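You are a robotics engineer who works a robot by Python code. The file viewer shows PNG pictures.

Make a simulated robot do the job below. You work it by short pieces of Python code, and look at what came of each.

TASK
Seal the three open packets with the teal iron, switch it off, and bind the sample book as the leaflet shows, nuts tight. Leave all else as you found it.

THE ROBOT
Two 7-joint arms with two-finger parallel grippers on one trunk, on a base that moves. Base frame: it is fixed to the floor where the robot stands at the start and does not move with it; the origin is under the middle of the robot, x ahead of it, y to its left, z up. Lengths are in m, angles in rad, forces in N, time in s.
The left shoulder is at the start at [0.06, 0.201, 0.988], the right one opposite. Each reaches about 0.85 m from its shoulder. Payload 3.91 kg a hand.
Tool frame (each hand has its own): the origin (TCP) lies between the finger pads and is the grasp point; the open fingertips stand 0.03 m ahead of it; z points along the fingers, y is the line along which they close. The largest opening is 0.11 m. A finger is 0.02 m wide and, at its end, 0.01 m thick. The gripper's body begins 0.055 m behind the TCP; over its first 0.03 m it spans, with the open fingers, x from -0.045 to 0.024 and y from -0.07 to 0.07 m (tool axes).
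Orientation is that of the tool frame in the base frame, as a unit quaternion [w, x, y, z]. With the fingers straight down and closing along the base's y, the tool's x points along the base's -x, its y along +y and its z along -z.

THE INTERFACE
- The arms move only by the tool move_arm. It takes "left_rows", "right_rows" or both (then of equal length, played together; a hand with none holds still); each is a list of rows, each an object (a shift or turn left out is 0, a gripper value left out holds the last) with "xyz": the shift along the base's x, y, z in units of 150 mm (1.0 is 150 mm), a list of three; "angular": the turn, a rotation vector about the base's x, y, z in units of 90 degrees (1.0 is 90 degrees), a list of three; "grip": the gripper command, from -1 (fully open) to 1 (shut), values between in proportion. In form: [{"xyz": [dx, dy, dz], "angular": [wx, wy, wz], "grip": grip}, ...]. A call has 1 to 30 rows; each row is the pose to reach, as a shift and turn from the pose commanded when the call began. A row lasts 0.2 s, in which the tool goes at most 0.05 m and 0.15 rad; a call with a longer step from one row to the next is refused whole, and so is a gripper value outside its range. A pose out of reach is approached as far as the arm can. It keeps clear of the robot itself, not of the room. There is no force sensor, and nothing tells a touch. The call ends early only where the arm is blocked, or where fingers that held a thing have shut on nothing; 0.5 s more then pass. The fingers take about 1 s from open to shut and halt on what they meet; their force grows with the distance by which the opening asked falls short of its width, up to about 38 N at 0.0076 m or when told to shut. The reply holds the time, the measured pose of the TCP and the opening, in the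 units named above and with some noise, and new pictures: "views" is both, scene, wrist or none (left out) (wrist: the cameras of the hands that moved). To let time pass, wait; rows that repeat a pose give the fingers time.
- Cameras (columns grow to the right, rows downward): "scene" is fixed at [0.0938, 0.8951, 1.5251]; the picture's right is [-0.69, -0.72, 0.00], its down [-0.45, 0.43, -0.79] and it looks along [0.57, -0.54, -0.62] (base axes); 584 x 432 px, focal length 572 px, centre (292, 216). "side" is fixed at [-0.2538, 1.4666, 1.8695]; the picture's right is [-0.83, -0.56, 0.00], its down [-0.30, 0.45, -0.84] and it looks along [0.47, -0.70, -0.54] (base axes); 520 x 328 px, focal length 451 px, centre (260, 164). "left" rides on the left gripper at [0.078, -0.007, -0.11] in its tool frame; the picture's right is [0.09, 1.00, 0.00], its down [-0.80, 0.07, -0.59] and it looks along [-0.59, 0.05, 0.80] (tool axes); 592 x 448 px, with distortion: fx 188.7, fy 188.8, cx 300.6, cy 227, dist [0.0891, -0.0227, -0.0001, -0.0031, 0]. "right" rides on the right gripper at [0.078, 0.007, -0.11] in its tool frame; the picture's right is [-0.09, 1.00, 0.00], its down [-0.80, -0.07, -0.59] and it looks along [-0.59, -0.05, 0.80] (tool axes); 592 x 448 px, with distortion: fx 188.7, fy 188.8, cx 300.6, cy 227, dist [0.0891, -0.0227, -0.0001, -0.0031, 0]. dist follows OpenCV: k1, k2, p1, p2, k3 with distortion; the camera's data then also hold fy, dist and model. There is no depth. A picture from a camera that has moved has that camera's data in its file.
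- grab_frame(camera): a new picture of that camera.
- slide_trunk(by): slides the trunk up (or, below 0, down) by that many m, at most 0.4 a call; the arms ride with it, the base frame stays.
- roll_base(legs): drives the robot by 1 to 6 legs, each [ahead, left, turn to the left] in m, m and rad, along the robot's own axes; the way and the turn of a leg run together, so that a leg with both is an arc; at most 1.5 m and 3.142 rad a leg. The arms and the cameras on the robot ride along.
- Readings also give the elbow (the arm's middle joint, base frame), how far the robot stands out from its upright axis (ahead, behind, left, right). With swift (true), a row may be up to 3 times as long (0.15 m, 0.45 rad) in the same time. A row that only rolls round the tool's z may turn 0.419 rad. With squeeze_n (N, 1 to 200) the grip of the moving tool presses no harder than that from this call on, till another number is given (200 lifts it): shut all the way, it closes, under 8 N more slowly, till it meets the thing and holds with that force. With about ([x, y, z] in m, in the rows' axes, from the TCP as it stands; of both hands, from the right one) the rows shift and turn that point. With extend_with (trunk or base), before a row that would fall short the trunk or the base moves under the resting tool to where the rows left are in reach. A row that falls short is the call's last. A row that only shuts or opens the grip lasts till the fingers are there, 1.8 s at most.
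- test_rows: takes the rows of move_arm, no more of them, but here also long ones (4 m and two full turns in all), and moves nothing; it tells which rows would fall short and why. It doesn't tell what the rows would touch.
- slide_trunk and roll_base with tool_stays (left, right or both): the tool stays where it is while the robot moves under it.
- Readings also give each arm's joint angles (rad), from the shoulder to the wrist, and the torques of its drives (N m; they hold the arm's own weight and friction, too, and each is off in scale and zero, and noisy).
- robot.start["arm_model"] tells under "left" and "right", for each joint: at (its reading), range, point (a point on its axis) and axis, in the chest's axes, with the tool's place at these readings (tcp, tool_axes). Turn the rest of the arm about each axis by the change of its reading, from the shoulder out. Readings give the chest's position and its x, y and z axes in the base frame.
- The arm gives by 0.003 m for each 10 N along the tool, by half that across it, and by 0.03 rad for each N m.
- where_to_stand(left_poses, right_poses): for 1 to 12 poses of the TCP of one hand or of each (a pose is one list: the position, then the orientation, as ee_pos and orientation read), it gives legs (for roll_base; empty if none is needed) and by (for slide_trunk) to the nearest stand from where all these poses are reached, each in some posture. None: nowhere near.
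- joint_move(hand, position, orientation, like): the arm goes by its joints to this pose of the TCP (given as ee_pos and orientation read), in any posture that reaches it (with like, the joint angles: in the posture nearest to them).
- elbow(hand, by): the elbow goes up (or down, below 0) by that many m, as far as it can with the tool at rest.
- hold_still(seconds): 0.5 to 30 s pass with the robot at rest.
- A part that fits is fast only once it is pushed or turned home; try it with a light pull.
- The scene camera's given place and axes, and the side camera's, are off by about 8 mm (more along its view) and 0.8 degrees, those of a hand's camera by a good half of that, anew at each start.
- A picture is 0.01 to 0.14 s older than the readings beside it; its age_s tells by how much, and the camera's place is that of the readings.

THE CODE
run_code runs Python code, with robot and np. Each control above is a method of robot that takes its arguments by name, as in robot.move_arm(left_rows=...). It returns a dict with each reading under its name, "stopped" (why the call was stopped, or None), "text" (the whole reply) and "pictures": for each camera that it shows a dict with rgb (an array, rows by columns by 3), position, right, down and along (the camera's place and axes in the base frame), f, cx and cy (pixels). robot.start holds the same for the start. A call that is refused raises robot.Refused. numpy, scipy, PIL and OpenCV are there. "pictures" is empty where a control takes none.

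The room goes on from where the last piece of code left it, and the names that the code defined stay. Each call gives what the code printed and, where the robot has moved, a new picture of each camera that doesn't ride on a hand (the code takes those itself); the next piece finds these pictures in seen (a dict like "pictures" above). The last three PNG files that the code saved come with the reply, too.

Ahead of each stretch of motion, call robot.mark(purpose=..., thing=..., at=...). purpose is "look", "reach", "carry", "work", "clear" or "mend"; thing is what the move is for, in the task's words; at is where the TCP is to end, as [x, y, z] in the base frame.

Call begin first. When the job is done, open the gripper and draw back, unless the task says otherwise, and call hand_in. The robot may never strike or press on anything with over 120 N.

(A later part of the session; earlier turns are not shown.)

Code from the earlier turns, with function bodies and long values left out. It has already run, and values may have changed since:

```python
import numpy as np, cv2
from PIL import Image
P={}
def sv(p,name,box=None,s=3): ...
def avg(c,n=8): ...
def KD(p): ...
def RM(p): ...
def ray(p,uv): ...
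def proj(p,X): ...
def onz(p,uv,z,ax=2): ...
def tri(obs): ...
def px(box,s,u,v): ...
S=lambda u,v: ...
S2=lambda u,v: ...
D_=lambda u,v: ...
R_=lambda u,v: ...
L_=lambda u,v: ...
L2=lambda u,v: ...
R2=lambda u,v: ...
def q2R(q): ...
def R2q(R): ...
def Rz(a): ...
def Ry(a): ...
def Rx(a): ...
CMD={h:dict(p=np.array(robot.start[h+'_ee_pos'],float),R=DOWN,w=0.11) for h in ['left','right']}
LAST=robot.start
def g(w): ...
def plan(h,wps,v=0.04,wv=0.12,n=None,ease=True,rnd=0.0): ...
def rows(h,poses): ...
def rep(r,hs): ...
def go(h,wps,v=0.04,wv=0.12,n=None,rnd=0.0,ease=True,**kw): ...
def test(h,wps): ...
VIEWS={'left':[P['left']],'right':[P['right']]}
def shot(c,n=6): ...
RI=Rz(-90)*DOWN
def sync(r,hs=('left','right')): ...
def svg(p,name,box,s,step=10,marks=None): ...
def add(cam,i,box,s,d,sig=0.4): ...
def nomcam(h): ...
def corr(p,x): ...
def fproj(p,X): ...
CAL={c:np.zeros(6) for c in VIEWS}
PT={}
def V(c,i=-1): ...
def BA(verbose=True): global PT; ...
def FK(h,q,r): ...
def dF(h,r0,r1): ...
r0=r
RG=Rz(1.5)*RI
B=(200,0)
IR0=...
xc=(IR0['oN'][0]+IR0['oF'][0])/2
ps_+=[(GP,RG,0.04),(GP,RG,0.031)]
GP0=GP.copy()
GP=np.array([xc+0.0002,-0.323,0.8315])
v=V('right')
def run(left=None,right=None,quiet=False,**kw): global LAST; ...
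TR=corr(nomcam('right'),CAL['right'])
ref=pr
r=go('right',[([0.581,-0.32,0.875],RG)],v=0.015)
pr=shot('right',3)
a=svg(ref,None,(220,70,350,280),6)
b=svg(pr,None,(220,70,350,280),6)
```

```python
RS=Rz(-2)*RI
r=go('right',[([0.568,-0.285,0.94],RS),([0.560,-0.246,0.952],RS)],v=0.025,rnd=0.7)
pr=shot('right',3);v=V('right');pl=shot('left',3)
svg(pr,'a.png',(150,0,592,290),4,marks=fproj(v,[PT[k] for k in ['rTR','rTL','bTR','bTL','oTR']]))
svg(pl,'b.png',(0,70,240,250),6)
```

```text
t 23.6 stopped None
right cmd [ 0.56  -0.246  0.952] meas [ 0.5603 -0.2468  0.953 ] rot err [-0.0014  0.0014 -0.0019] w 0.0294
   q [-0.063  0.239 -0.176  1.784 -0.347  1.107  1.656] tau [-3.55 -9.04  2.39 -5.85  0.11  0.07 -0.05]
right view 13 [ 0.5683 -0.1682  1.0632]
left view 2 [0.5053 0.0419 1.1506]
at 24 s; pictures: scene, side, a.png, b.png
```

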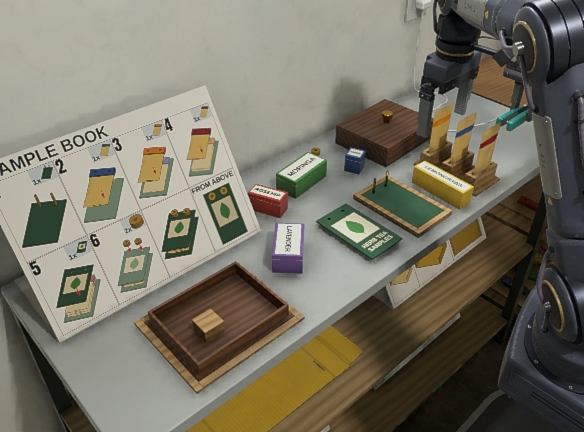

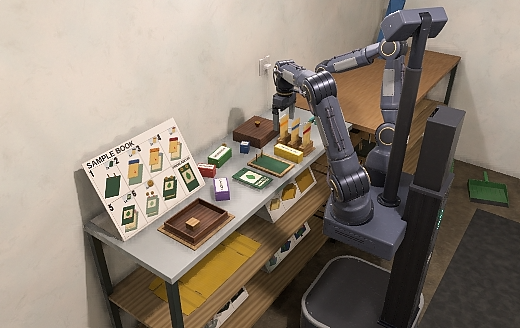

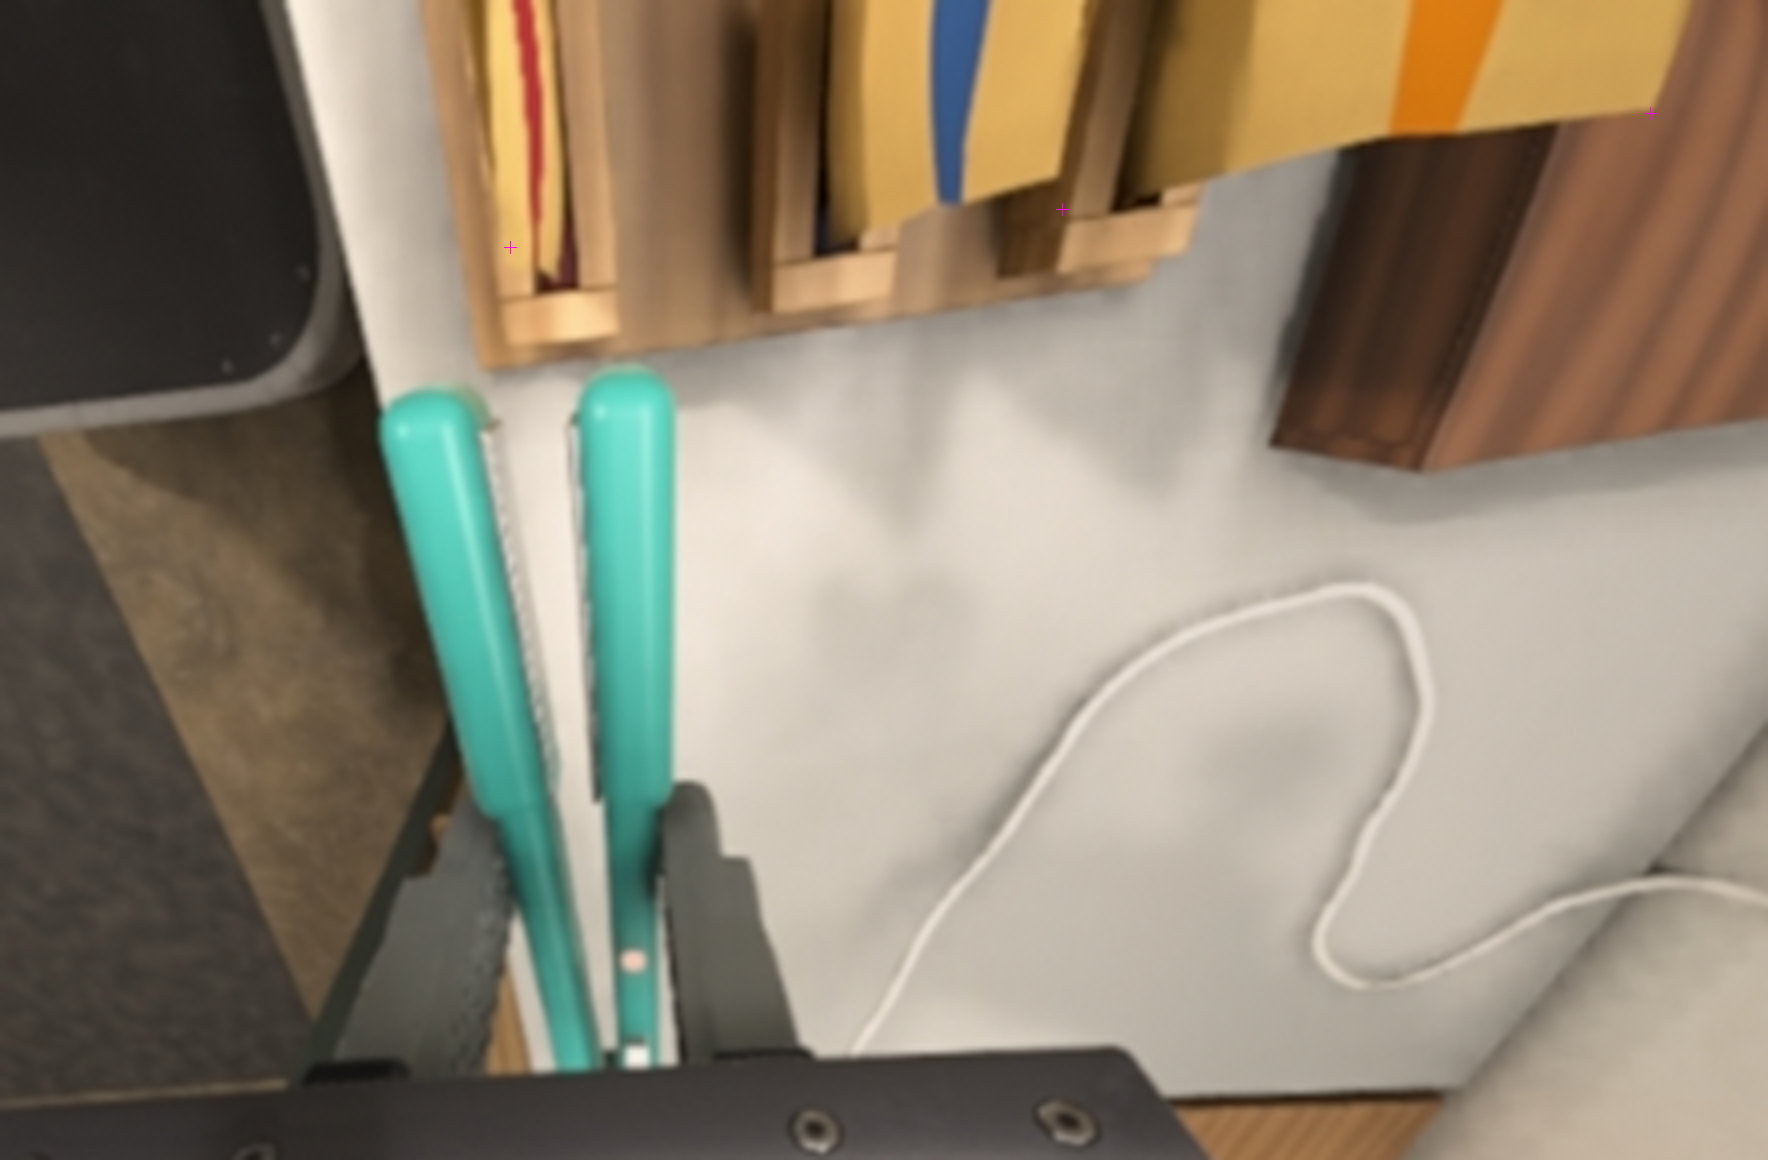

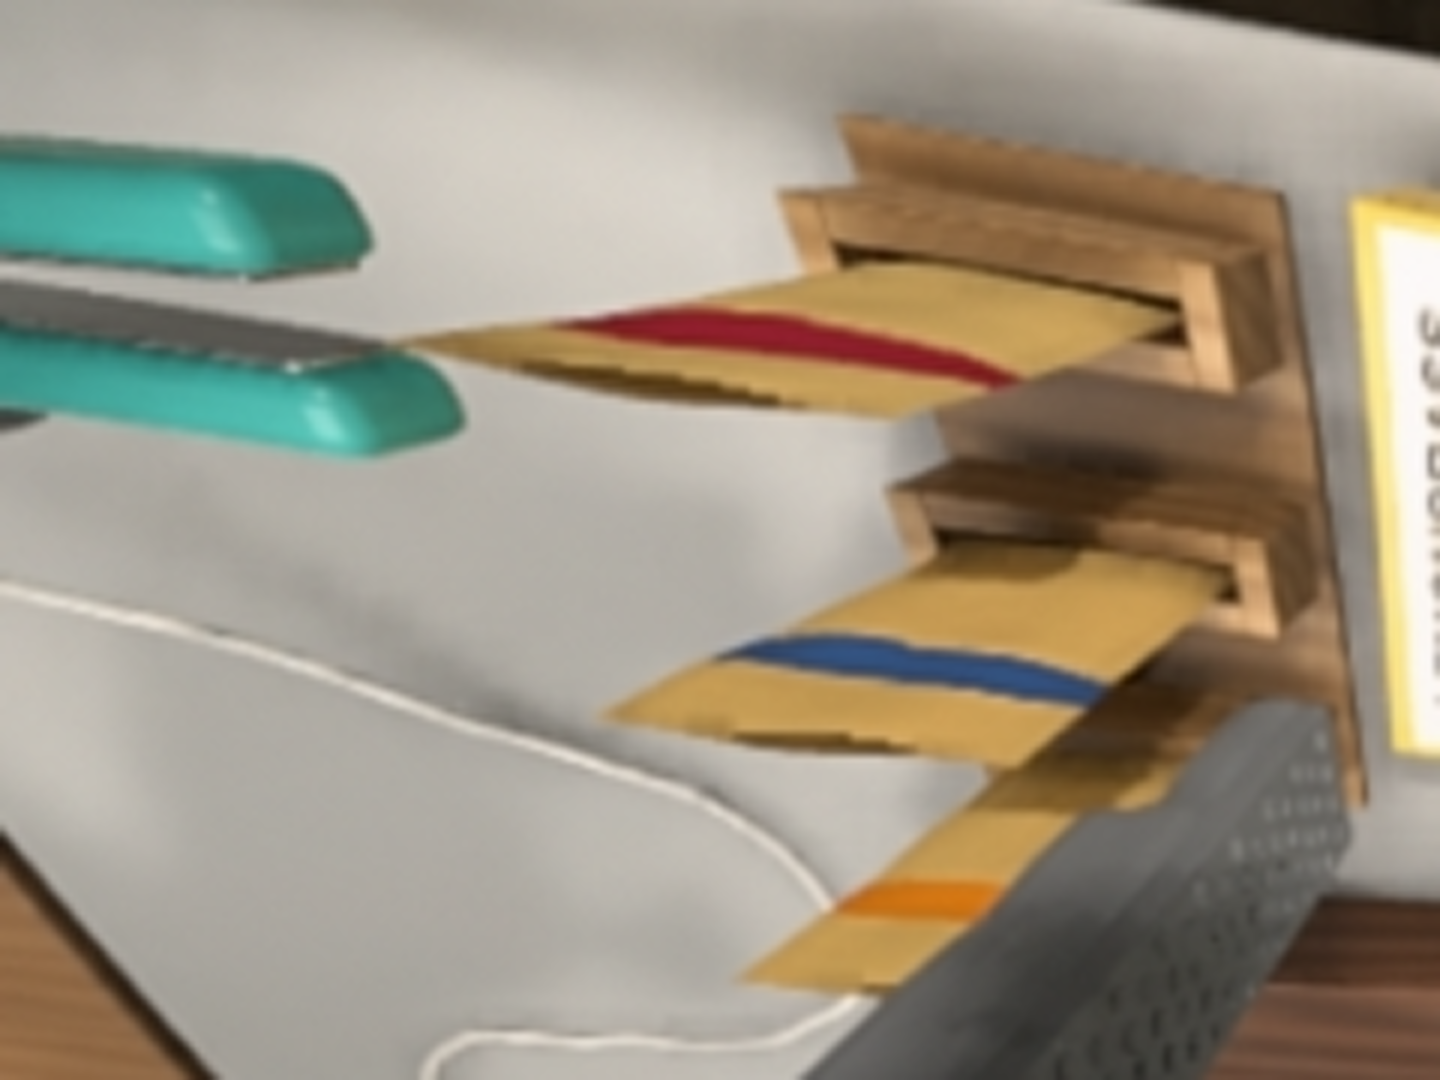

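```python
add('right',13,(150,0),4,dict(rTR=(516,268,1),bTR=(1058,175),oTR=(1655,105),rkNR=(486,370,.7),sNR=(509,345),sFR=(618,334)),0.4)
BA(['rTL','rTR','bTL','bTR','oTR','sNL','sNR','sFR','pRt','pLt','pRb'])
v=V('right',13);vl=V('left',2)
print('plate far top end',tri([(v,px((150,0),4,571,423)),(vl,px((0,70),6,290,368))]))
print('plate near top end',tri([(v,px((150,0),4,487,431)),(vl,px((0,70),6,243,281))]))
print('plate far bottom end',onz(vl,px((0,70),6,392,345),-0.176,1),onz(vl,px((0,70),6,358,266),-0.176,1))
u=px((150,0),4,632,961).round().astype(int)
for t in [5,5,5,5]:
    r=robot.hold_still(seconds=t);p=avg('right',2);print(r['time'],p['rgb'][u[1],u[0]],r['right_ee_pos'],r['left_ee_pos'],r['right_gripper_width'])
a=svg(pr,None,(220,0,350,280),6);b=svg(p,None,(220,0,350,280),6);Image.fromarray(np.hstack([a,b])).save('b.png')
```

```text
screws,tips [ 0.0239  0.0456  0.025  -0.0679  0.0096  0.0561  0.0268]
left [-0.0057 -0.0031 -0.0019  0.0037  0.0006  0.0048] +- [0.0024 0.0017 0.0014 0.0002 0.0011 0.0016]
right [-0.0009  0.0057  0.0049  0.0047 -0.0021 -0.0014] +- [0.0022 0.0018 0.0014 0.0004 0.0011 0.0016]
scene [ 0.0032 -0.0062 -0.0008 -0.0097 -0.0067 -0.0085] +- [0.0029 0.0024 0.0018 0.003  0.0036 0.004 ]
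side [ 0.0009 -0.0047  0.001  -0.0036  0.0004  0.0013] +- [0.0036 0.0037 0.005  0.0072 0.007  0.0069]
{('left', 0): 0.23, ('left', 1): 0.25, ('right', 0): 0.42, ('right', 1): 0.3, ('right', 2): 0.14, ('right', 3): 0.17, ('right', 13): 0.39, ('scene', 0): 0.27, ('side', 0): 0.31, 'left': 0.23, 'right': 0.22}
  out ('right', 0) wc [-1.1626  1.1568]
  out ('right', 1) rTR [-1.5696 -0.3246]
pRb [0.6914 0.0469 0.8161] [0.001  0.0008 0.0021]
pRt [0.6916 0.0472 0.854 ] [0.001  0.0008 0.0021]
pLt [0.693  0.0875 0.8539] [0.001  0.0009 0.0021]
rTL [ 0.5649 -0.09    0.9444] [0.0006 0.0006 0.0019]
rTR [ 0.5631 -0.1594  0.9443] [0.0006 0.0007 0.002 ]
bTL [ 0.6254 -0.0912  0.946 ] [0.0007 0.0007 0.0019]
bTR [ 0.6234 -0.1604  0.9449] [0.0006 0.0006 0.002 ]
oTR [ 0.684  -0.1625  0.9452] [0.0008 0.0007 0.002 ]
sNL [ 0.5531 -0.0796  0.8421] [0.0007 0.0006 0.002 ]
sNR [ 0.5504 -0.1666  0.8431] [0.0005 0.0006 0.002 ]
sFR [ 0.5753 -0.1677  0.8439] [0.0006 0.0006 0.0022]
plate far top end (array([ 0.5677, -0.1749,  0.9447]), array([ 0.7, -0.3, -0.3, -1. ]))
plate near top end (array([ 0.5565, -0.1745,  0.9445]), array([ 0.4, -0.2, -0.2, -0.5]))
plate far bottom end [ 0.5683 -0.176   0.9276] [ 0.5574 -0.176   0.926 ]
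28.6 [237 197 180] [0.5605, -0.2471, 0.9528] [0.5829, 0.0495, 1.0412] 0.0294
33.6 [227 188 171] [0.5605, -0.2471, 0.9528] [0.5829, 0.0495, 1.0412] 0.0294
38.6 [242 200 183] [0.5605, -0.2471, 0.9528] [0.5829, 0.0495, 1.0412] 0.0294
43.6 [227 187 171] [0.5605, -0.2471, 0.9528] [0.5829, 0.0495, 1.0412] 0.0294
at 44 s; pictures: scene, side, b.png
```

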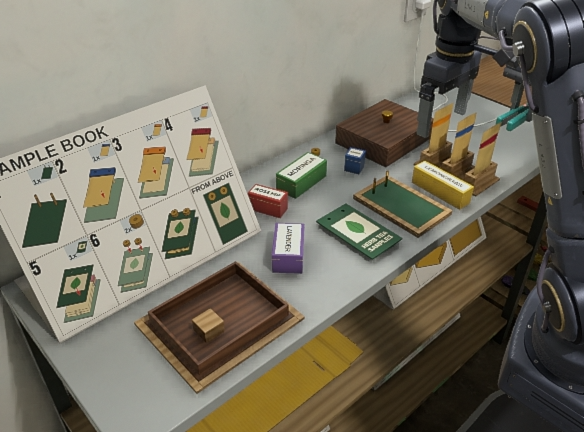

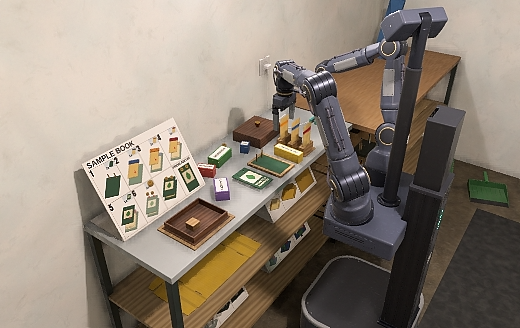

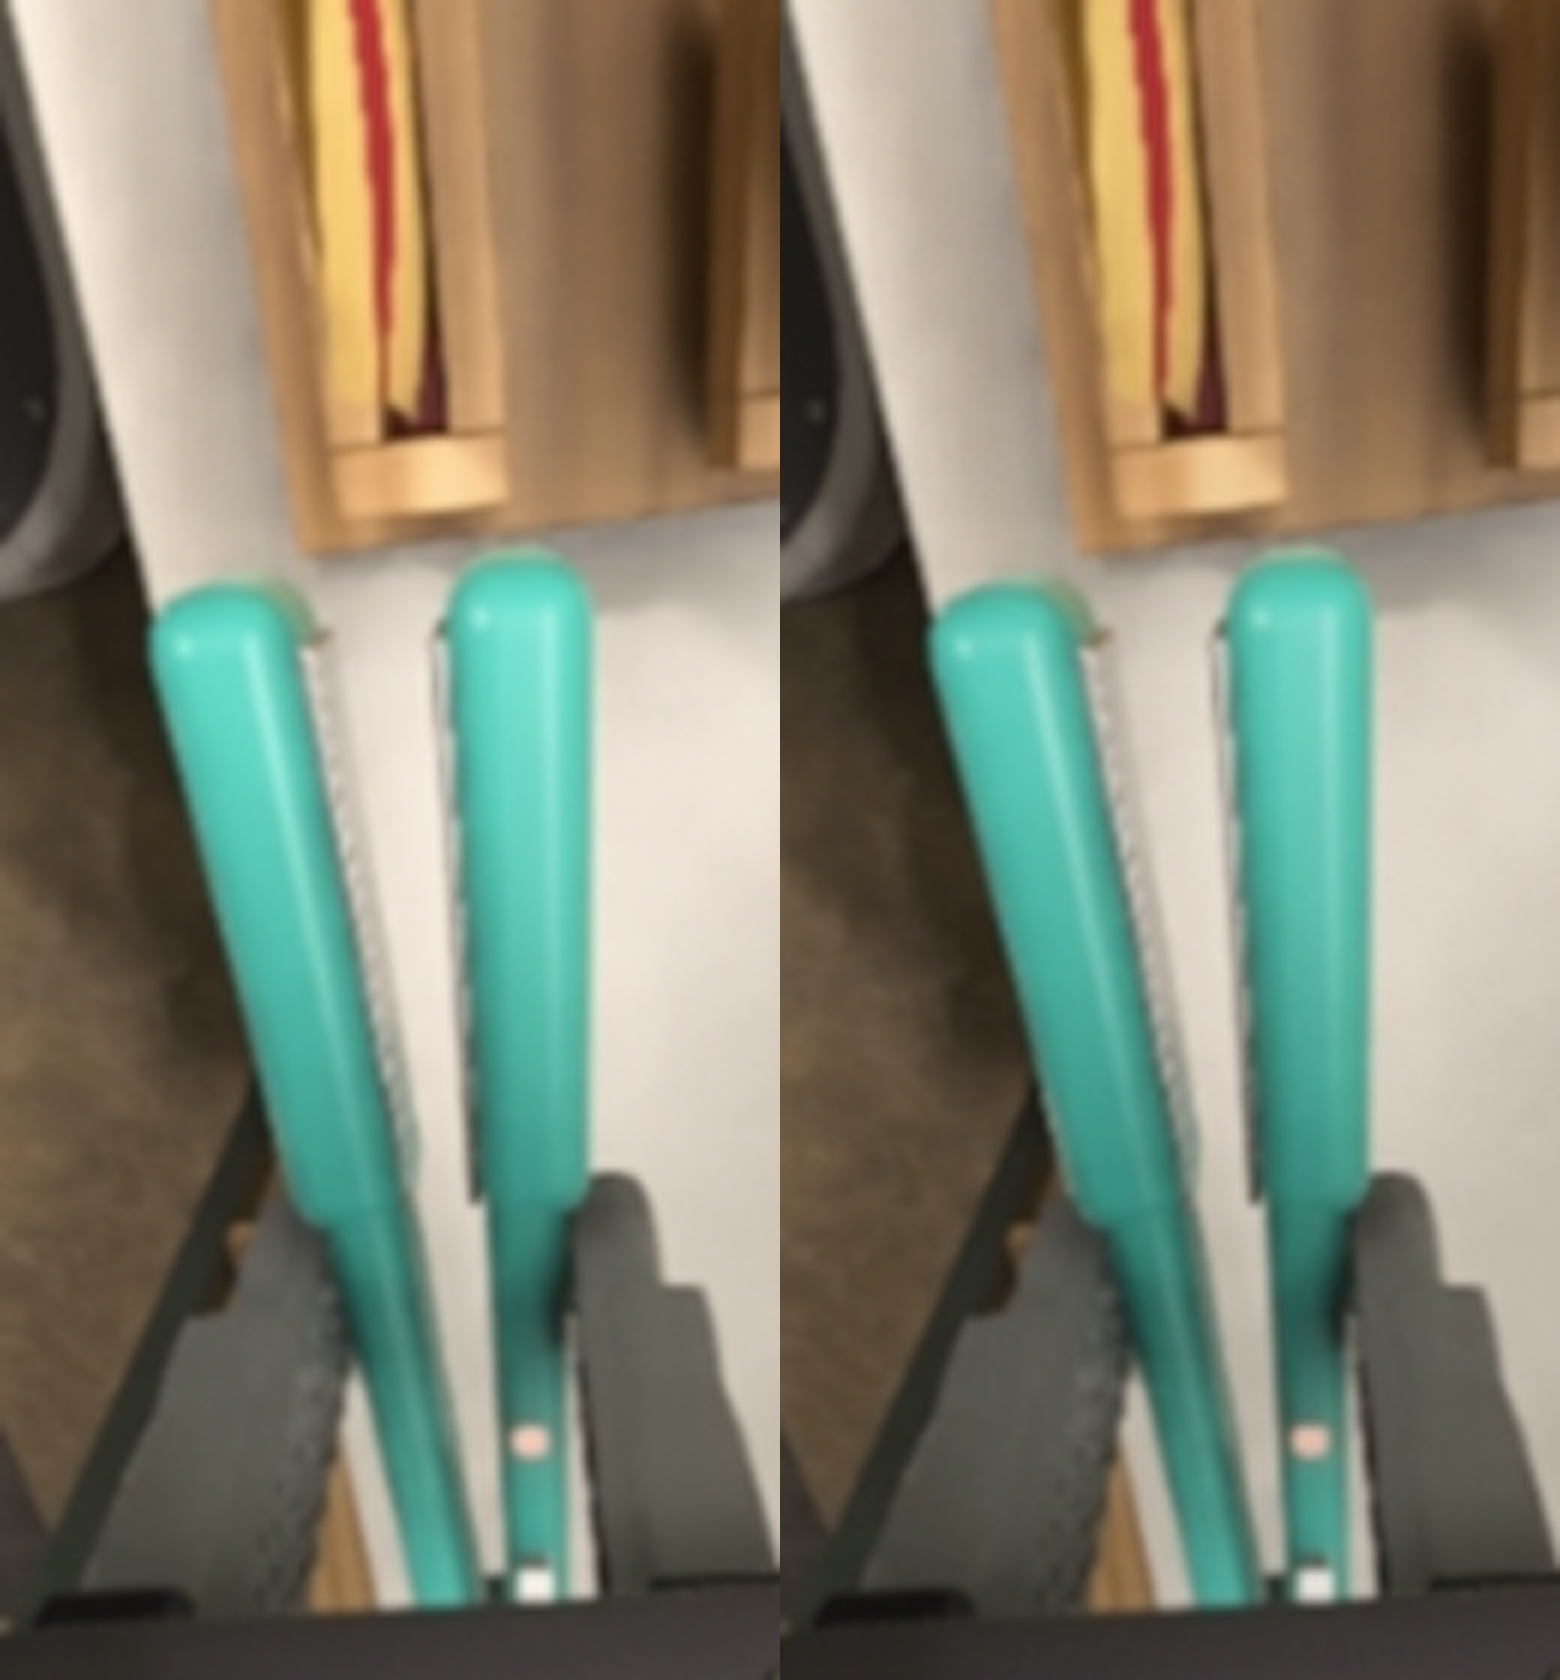

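```python
ZS=0.950
RS=Rz(-1.7)*RI
def sealpos(tr,dy): # dy: plate start relative to packet's right corner
    y=tr[1]+dy-0.0165;return np.array([tr[0]+0.03*(y-tr[1]),y,ZS])
tr=PT['rTR'].copy()
test('right',[(sealpos(tr,0.021),RS)])
robot.hold_still(seconds=12)
robot.mark(purpose='carry',thing='teal iron to the red packet',at=sealpos(tr,0.021).tolist())
r=go('right',[(sealpos(tr,-0.06),RS),(sealpos(tr,0.021),RS)],v=0.015)
pr=shot('right',3);v=V('right');pl=avg('left',3)
svg(pr,'a.png',(150,0,592,290),4,marks=fproj(v,[PT[k] for k in ['rTR','rTL','bTR','bTL','oTR']]))
svg(pl,'b.png',(0,70,240,250),6)
```

```text
every row is in reach
t 57.7 stopped None
right cmd [ 0.5632 -0.1549  0.95  ] meas [ 0.5643 -0.1538  0.95  ] rot err [-0.0014  0.0014  0.0014] w 0.0294
   q [-0.236  0.311 -0.108  1.812 -0.356  1.096  1.913] tau [-3.54 -8.81  2.35 -5.8   0.1  -0.04 -0.05]
right view 14 [ 0.5731 -0.0764  1.0596]
at 58 s; pictures: scene, side, a.png, b.png
```

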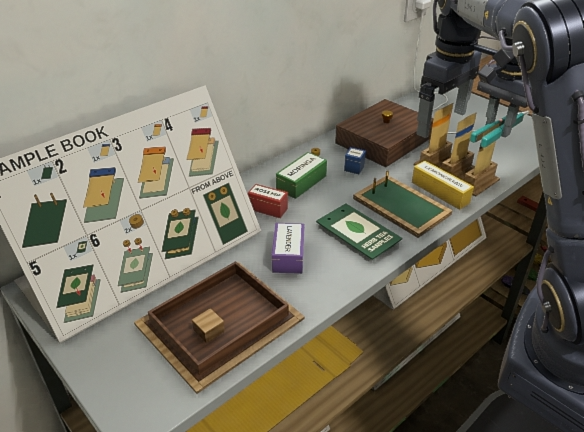

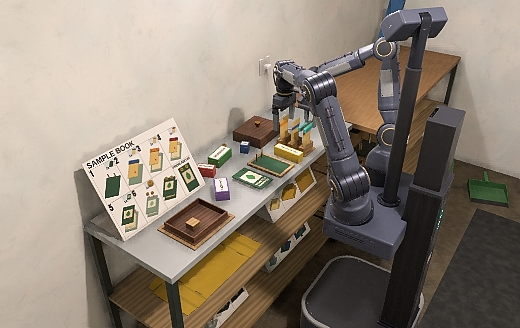

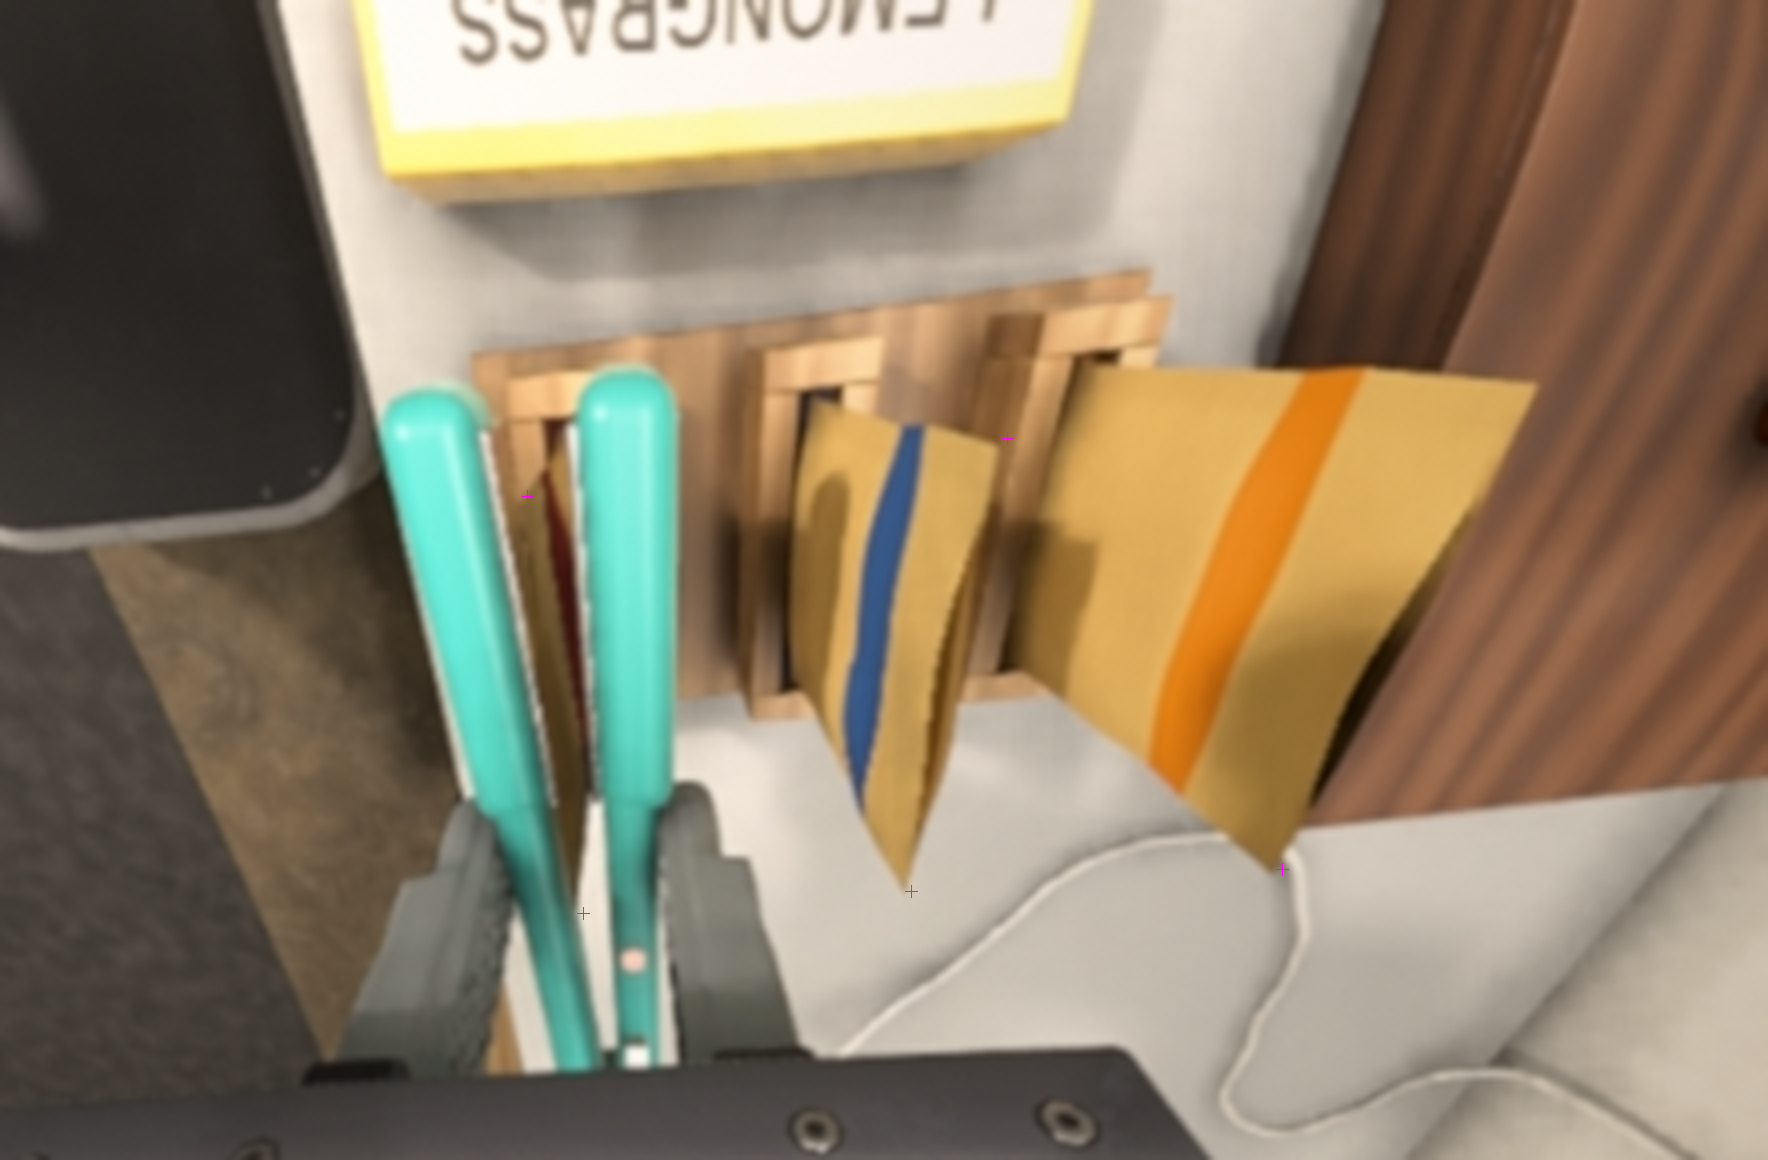

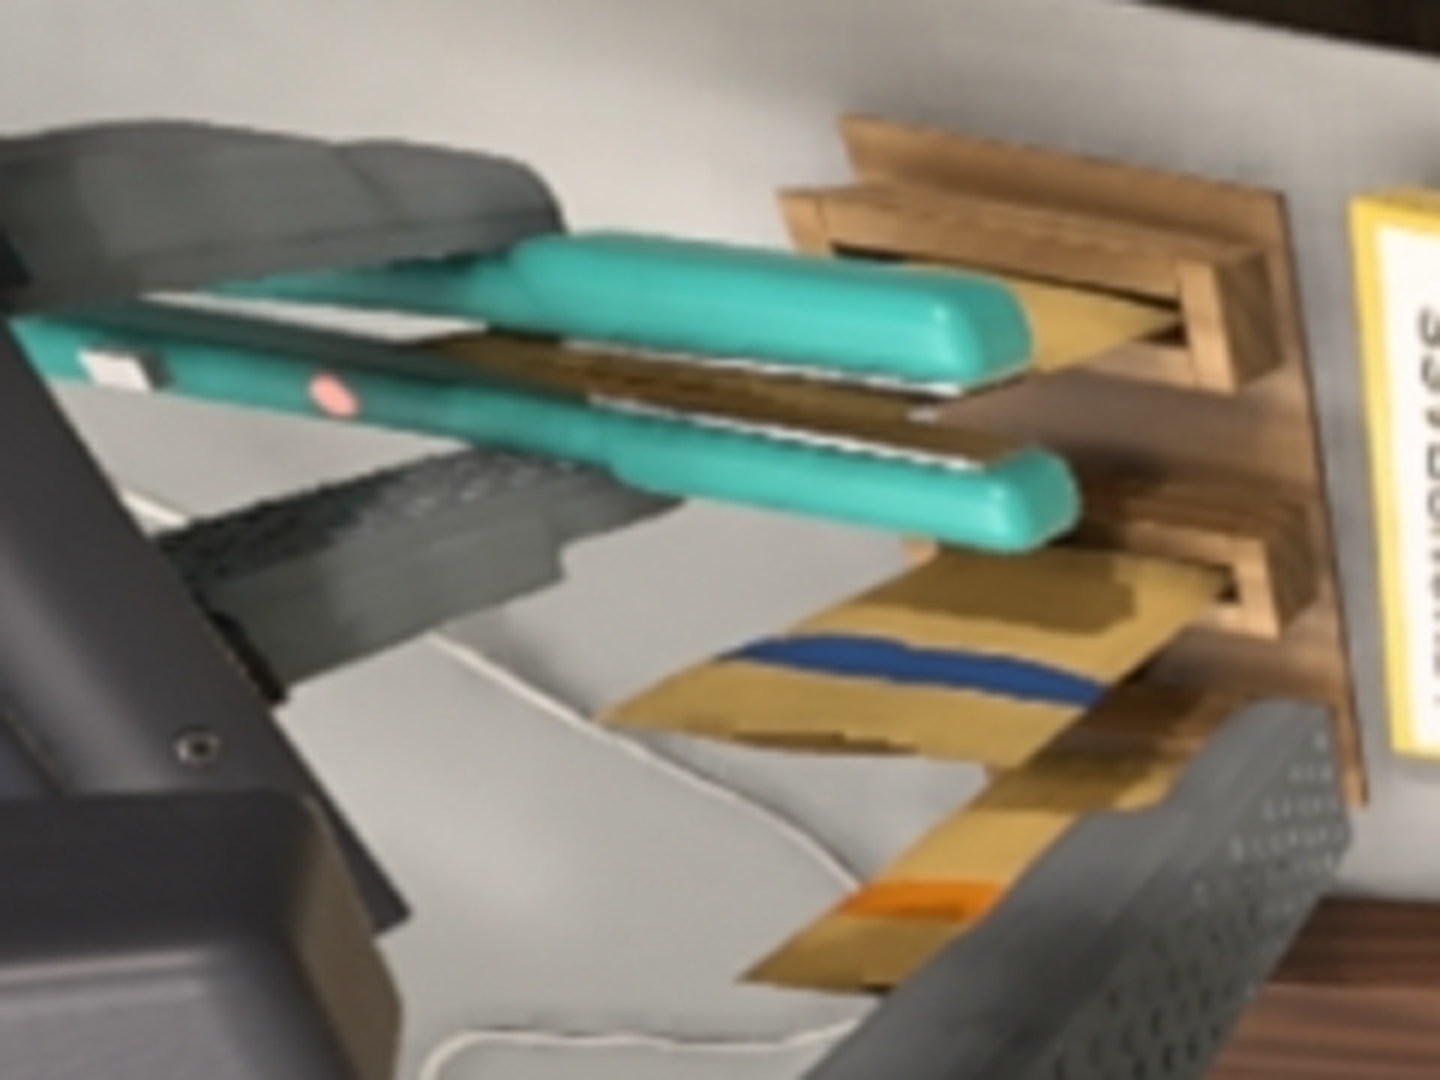

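```python
WO=0.029
def press(T=2.0,wo=None):
    c=CMD['right'];p,R=c['p'].copy(),c['R']
    r=run(right=[(p,R,0.014)],quiet=True);t0=r['time'];w0=r['right_gripper_width']
    r=robot.hold_still(seconds=T)
    a=robot.grab_frame(camera='right')['pictures']['right']
    c=CMD['right']
    r=run(right=[(c['p'],c['R'],wo or WO)],quiet=True)
    print('closed at',t0,w0,'open at',r['time'],r['right_gripper_width'],r['right_ee_pos'])
    return a
robot.mark(purpose='work',thing='seal the red packet with the teal iron',at=sealpos(tr,0.021).tolist())
a=press(2.0)
b=avg('right',2)
Image.fromarray(np.hstack([svg(x,None,(220,60,350,280),6) for x in (a,b)])).save('a.png')
if LAST['right_gripper_width']>0.0275:
    robot.mark(purpose='work',thing='seal the red packet with the teal iron',at=sealpos(tr,-0.021).tolist())
    r=go('right',[(sealpos(tr,-0.021),RS)],v=0.015)
pr=shot('right',3);v=V('right');pl=avg('left',3);ps=avg('scene',3)
svg(pr,'b.png',(200,0,400,200),6)
Image.fromarray(np.vstack([svg(pl,None,(40,95,200,175),9),svg(ps,None,(450,105,530,160),18)])).save('c.png')
```

```text
closed at 58.8 0.0237 open at 61.8 0.0277 [0.5635, -0.1543, 0.9496]
t 63.0 stopped None
right cmd [ 0.5619 -0.1969  0.95  ] meas [ 0.5633 -0.1963  0.9487] rot err [-0.0014  0.0014 -0.0014] w 0.0277
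   q [-0.159  0.278 -0.143  1.808 -0.354  1.093  1.796] tau [-4.03 -8.91  2.23 -5.79 -0.05  0.02  0.02]
right view 15 [ 0.5732 -0.1178  1.0597]
at 63 s; pictures: scene, side, a.png, b.png, c.png
```

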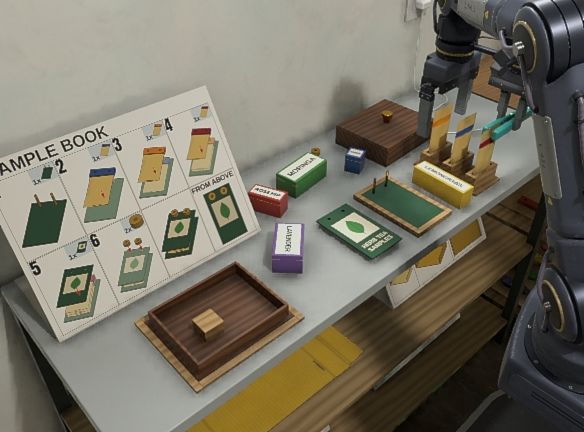

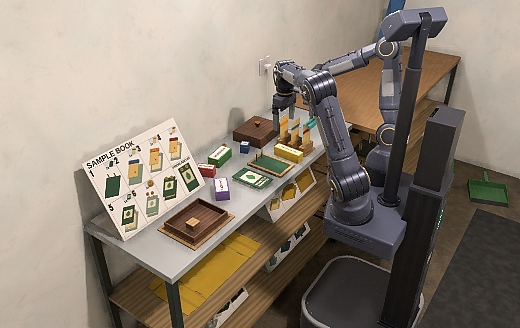

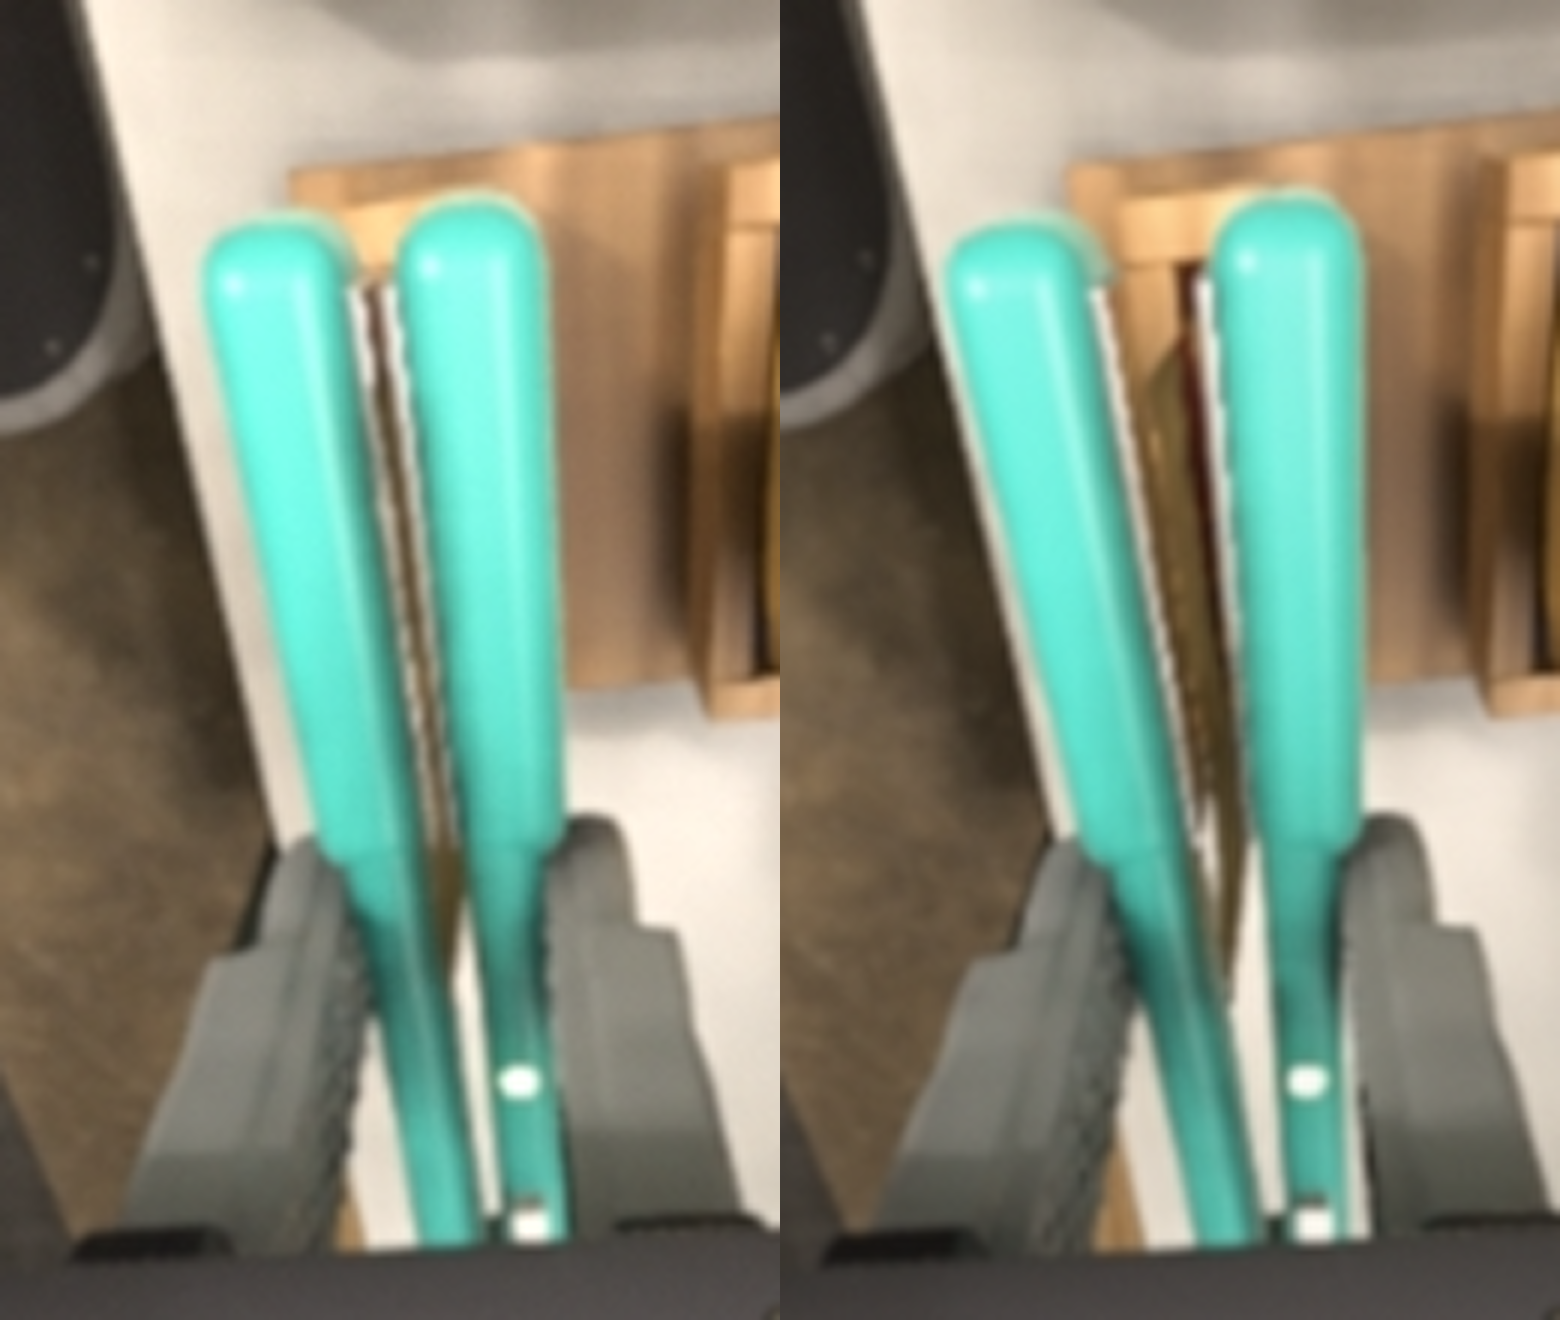

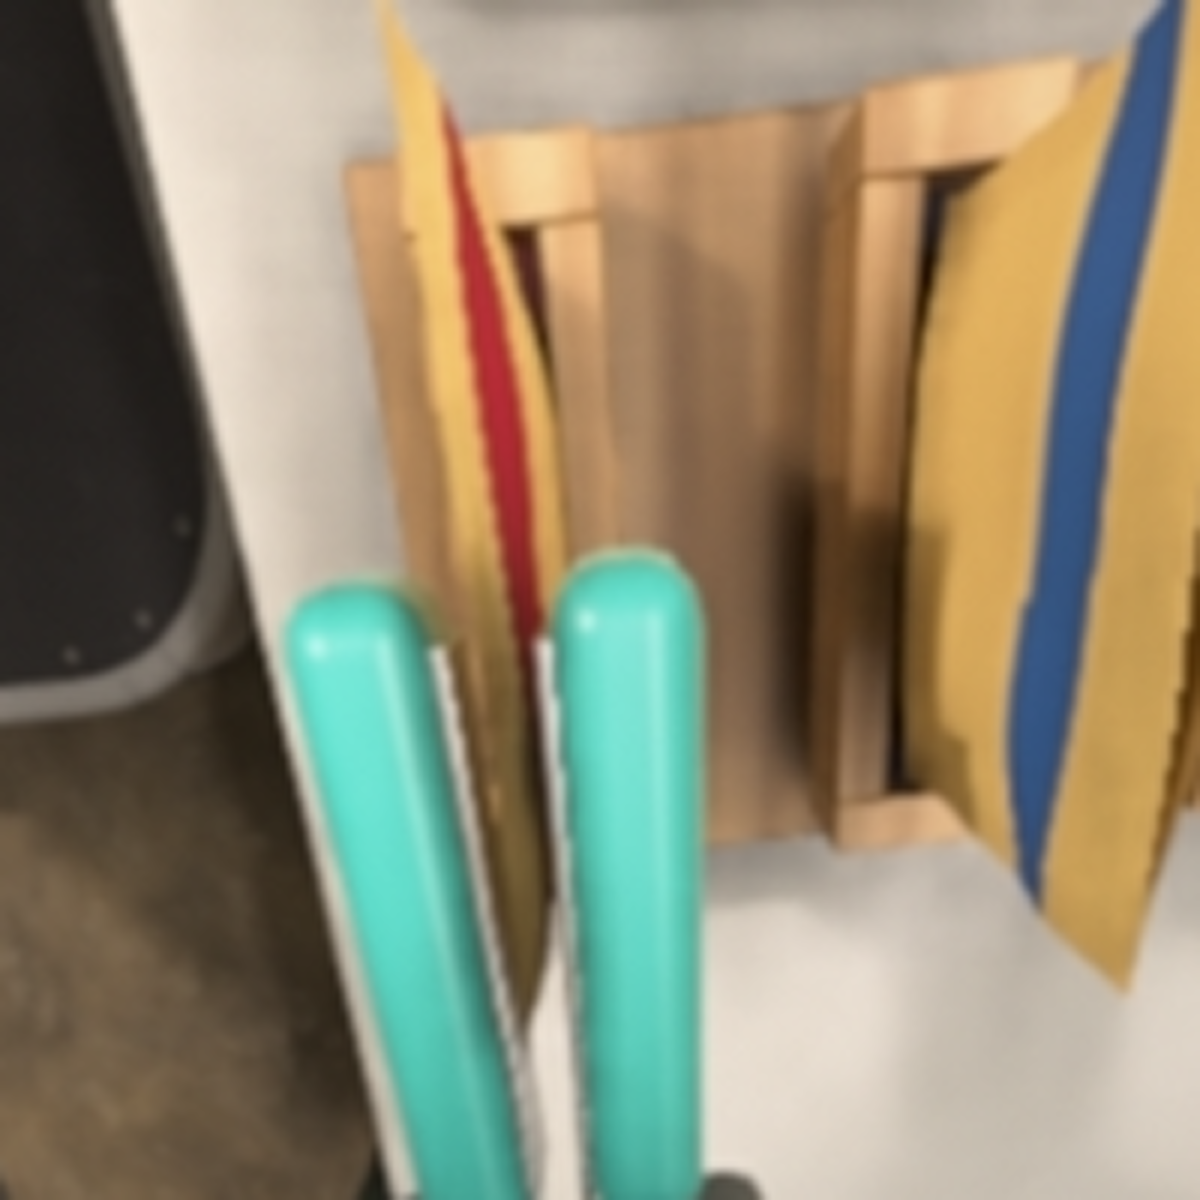

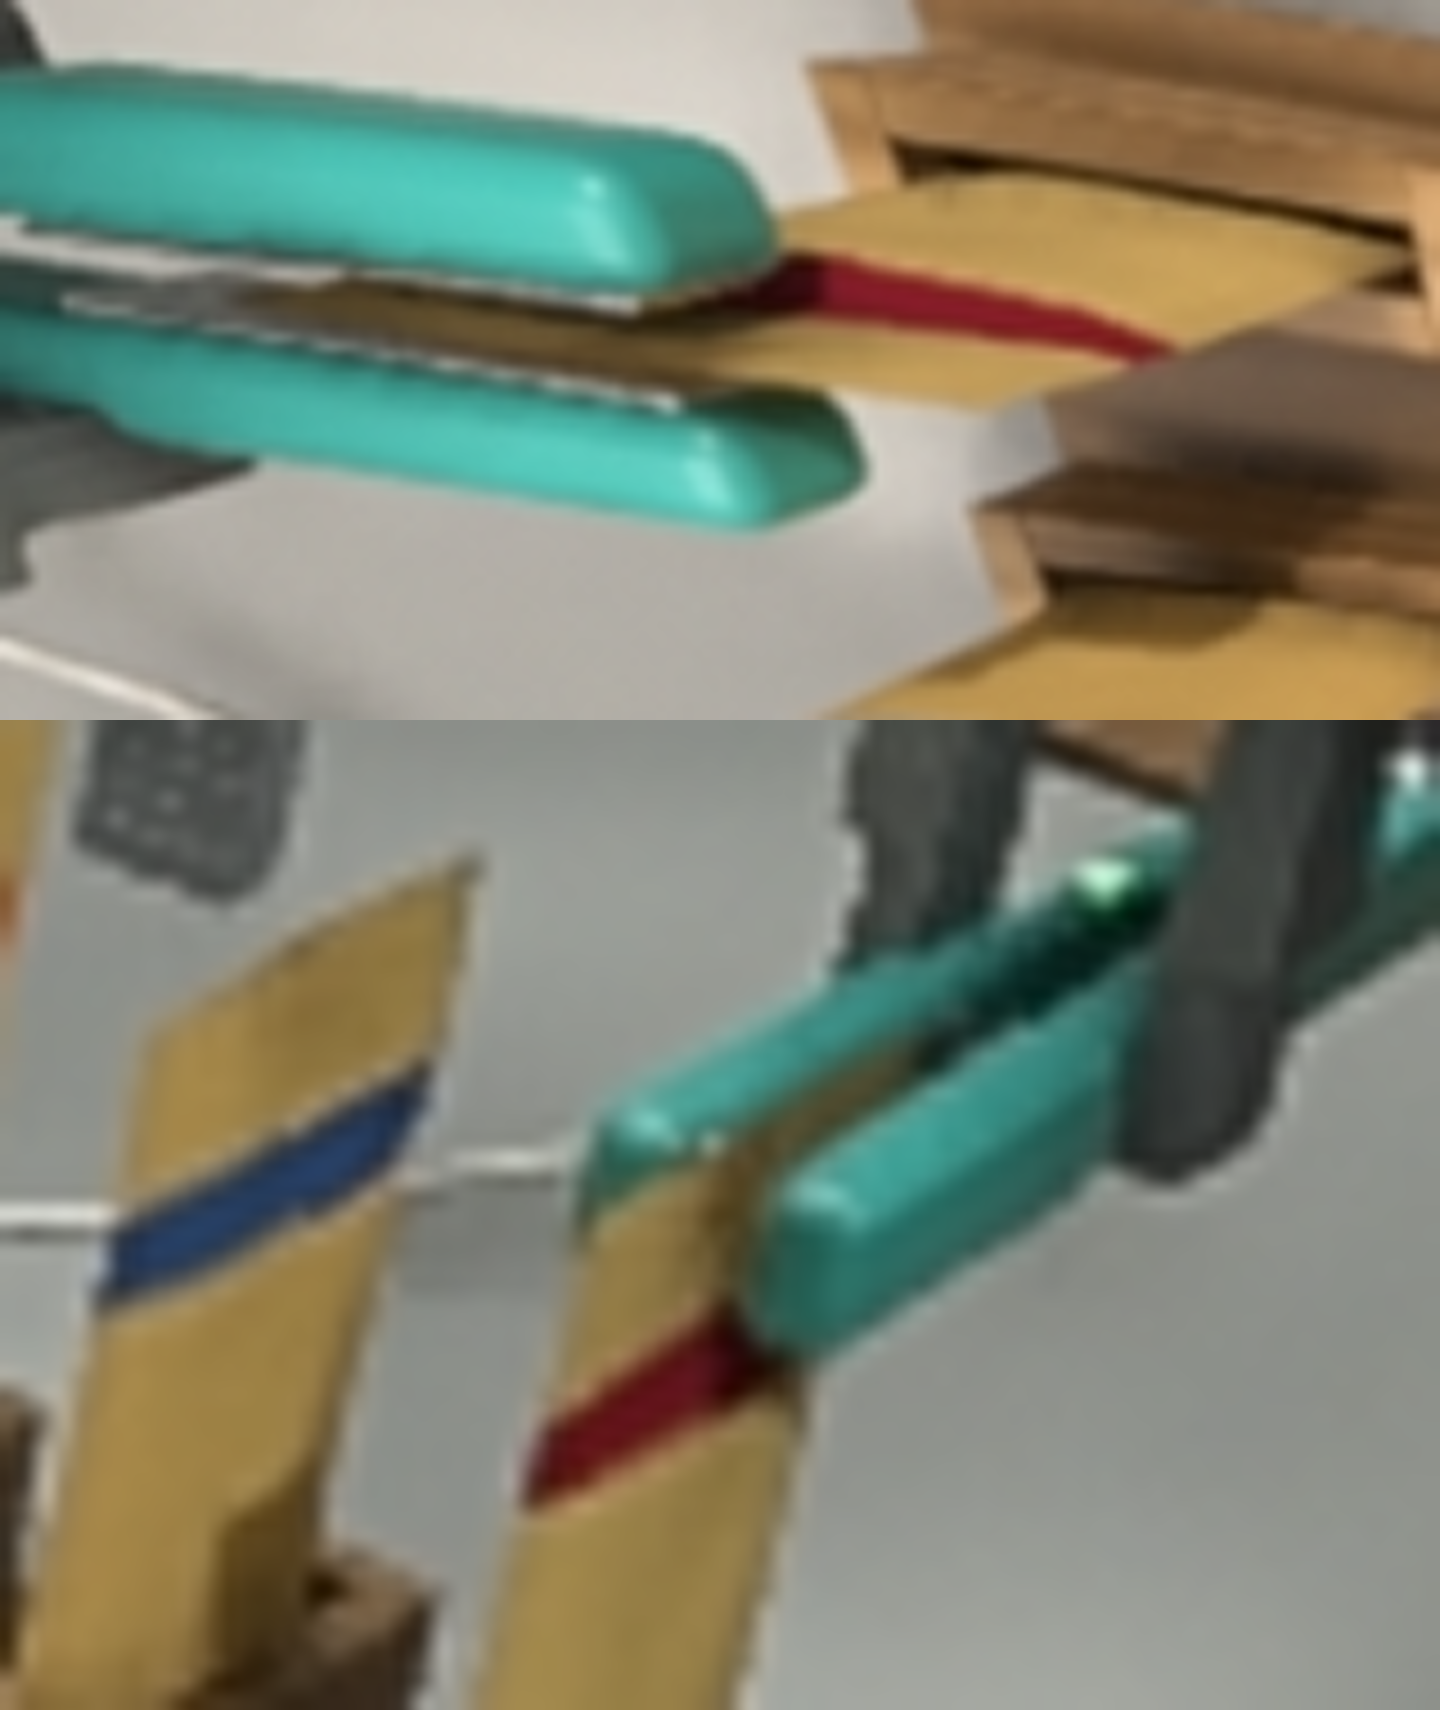

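```python
def enh(im,k=2.0):
    m=im.reshape(-1,3).mean(0);return np.clip((im-m)*k+m,0,255).astype(np.uint8)
pr=avg('right',12);pl=avg('left',12);ps=avg('scene',12)
Image.fromarray(np.hstack([svg(pr,None,(250,0,310,120),14),svg(pr,None,(280,160,340,280),14)])).save('a.png')
Image.fromarray(np.vstack([svg(VIEWS['left'][2],None,(90,115,180,150),20),svg(pl,None,(90,115,180,150),20)])).save('b.png')
Image.fromarray(np.hstack([svg(P['scene'],None,(472,115,508,160),24),svg(ps,None,(472,115,508,160),24)])).save('c.png')
```

```text
at 63 s; pictures: a.png, b.png, c.png
```

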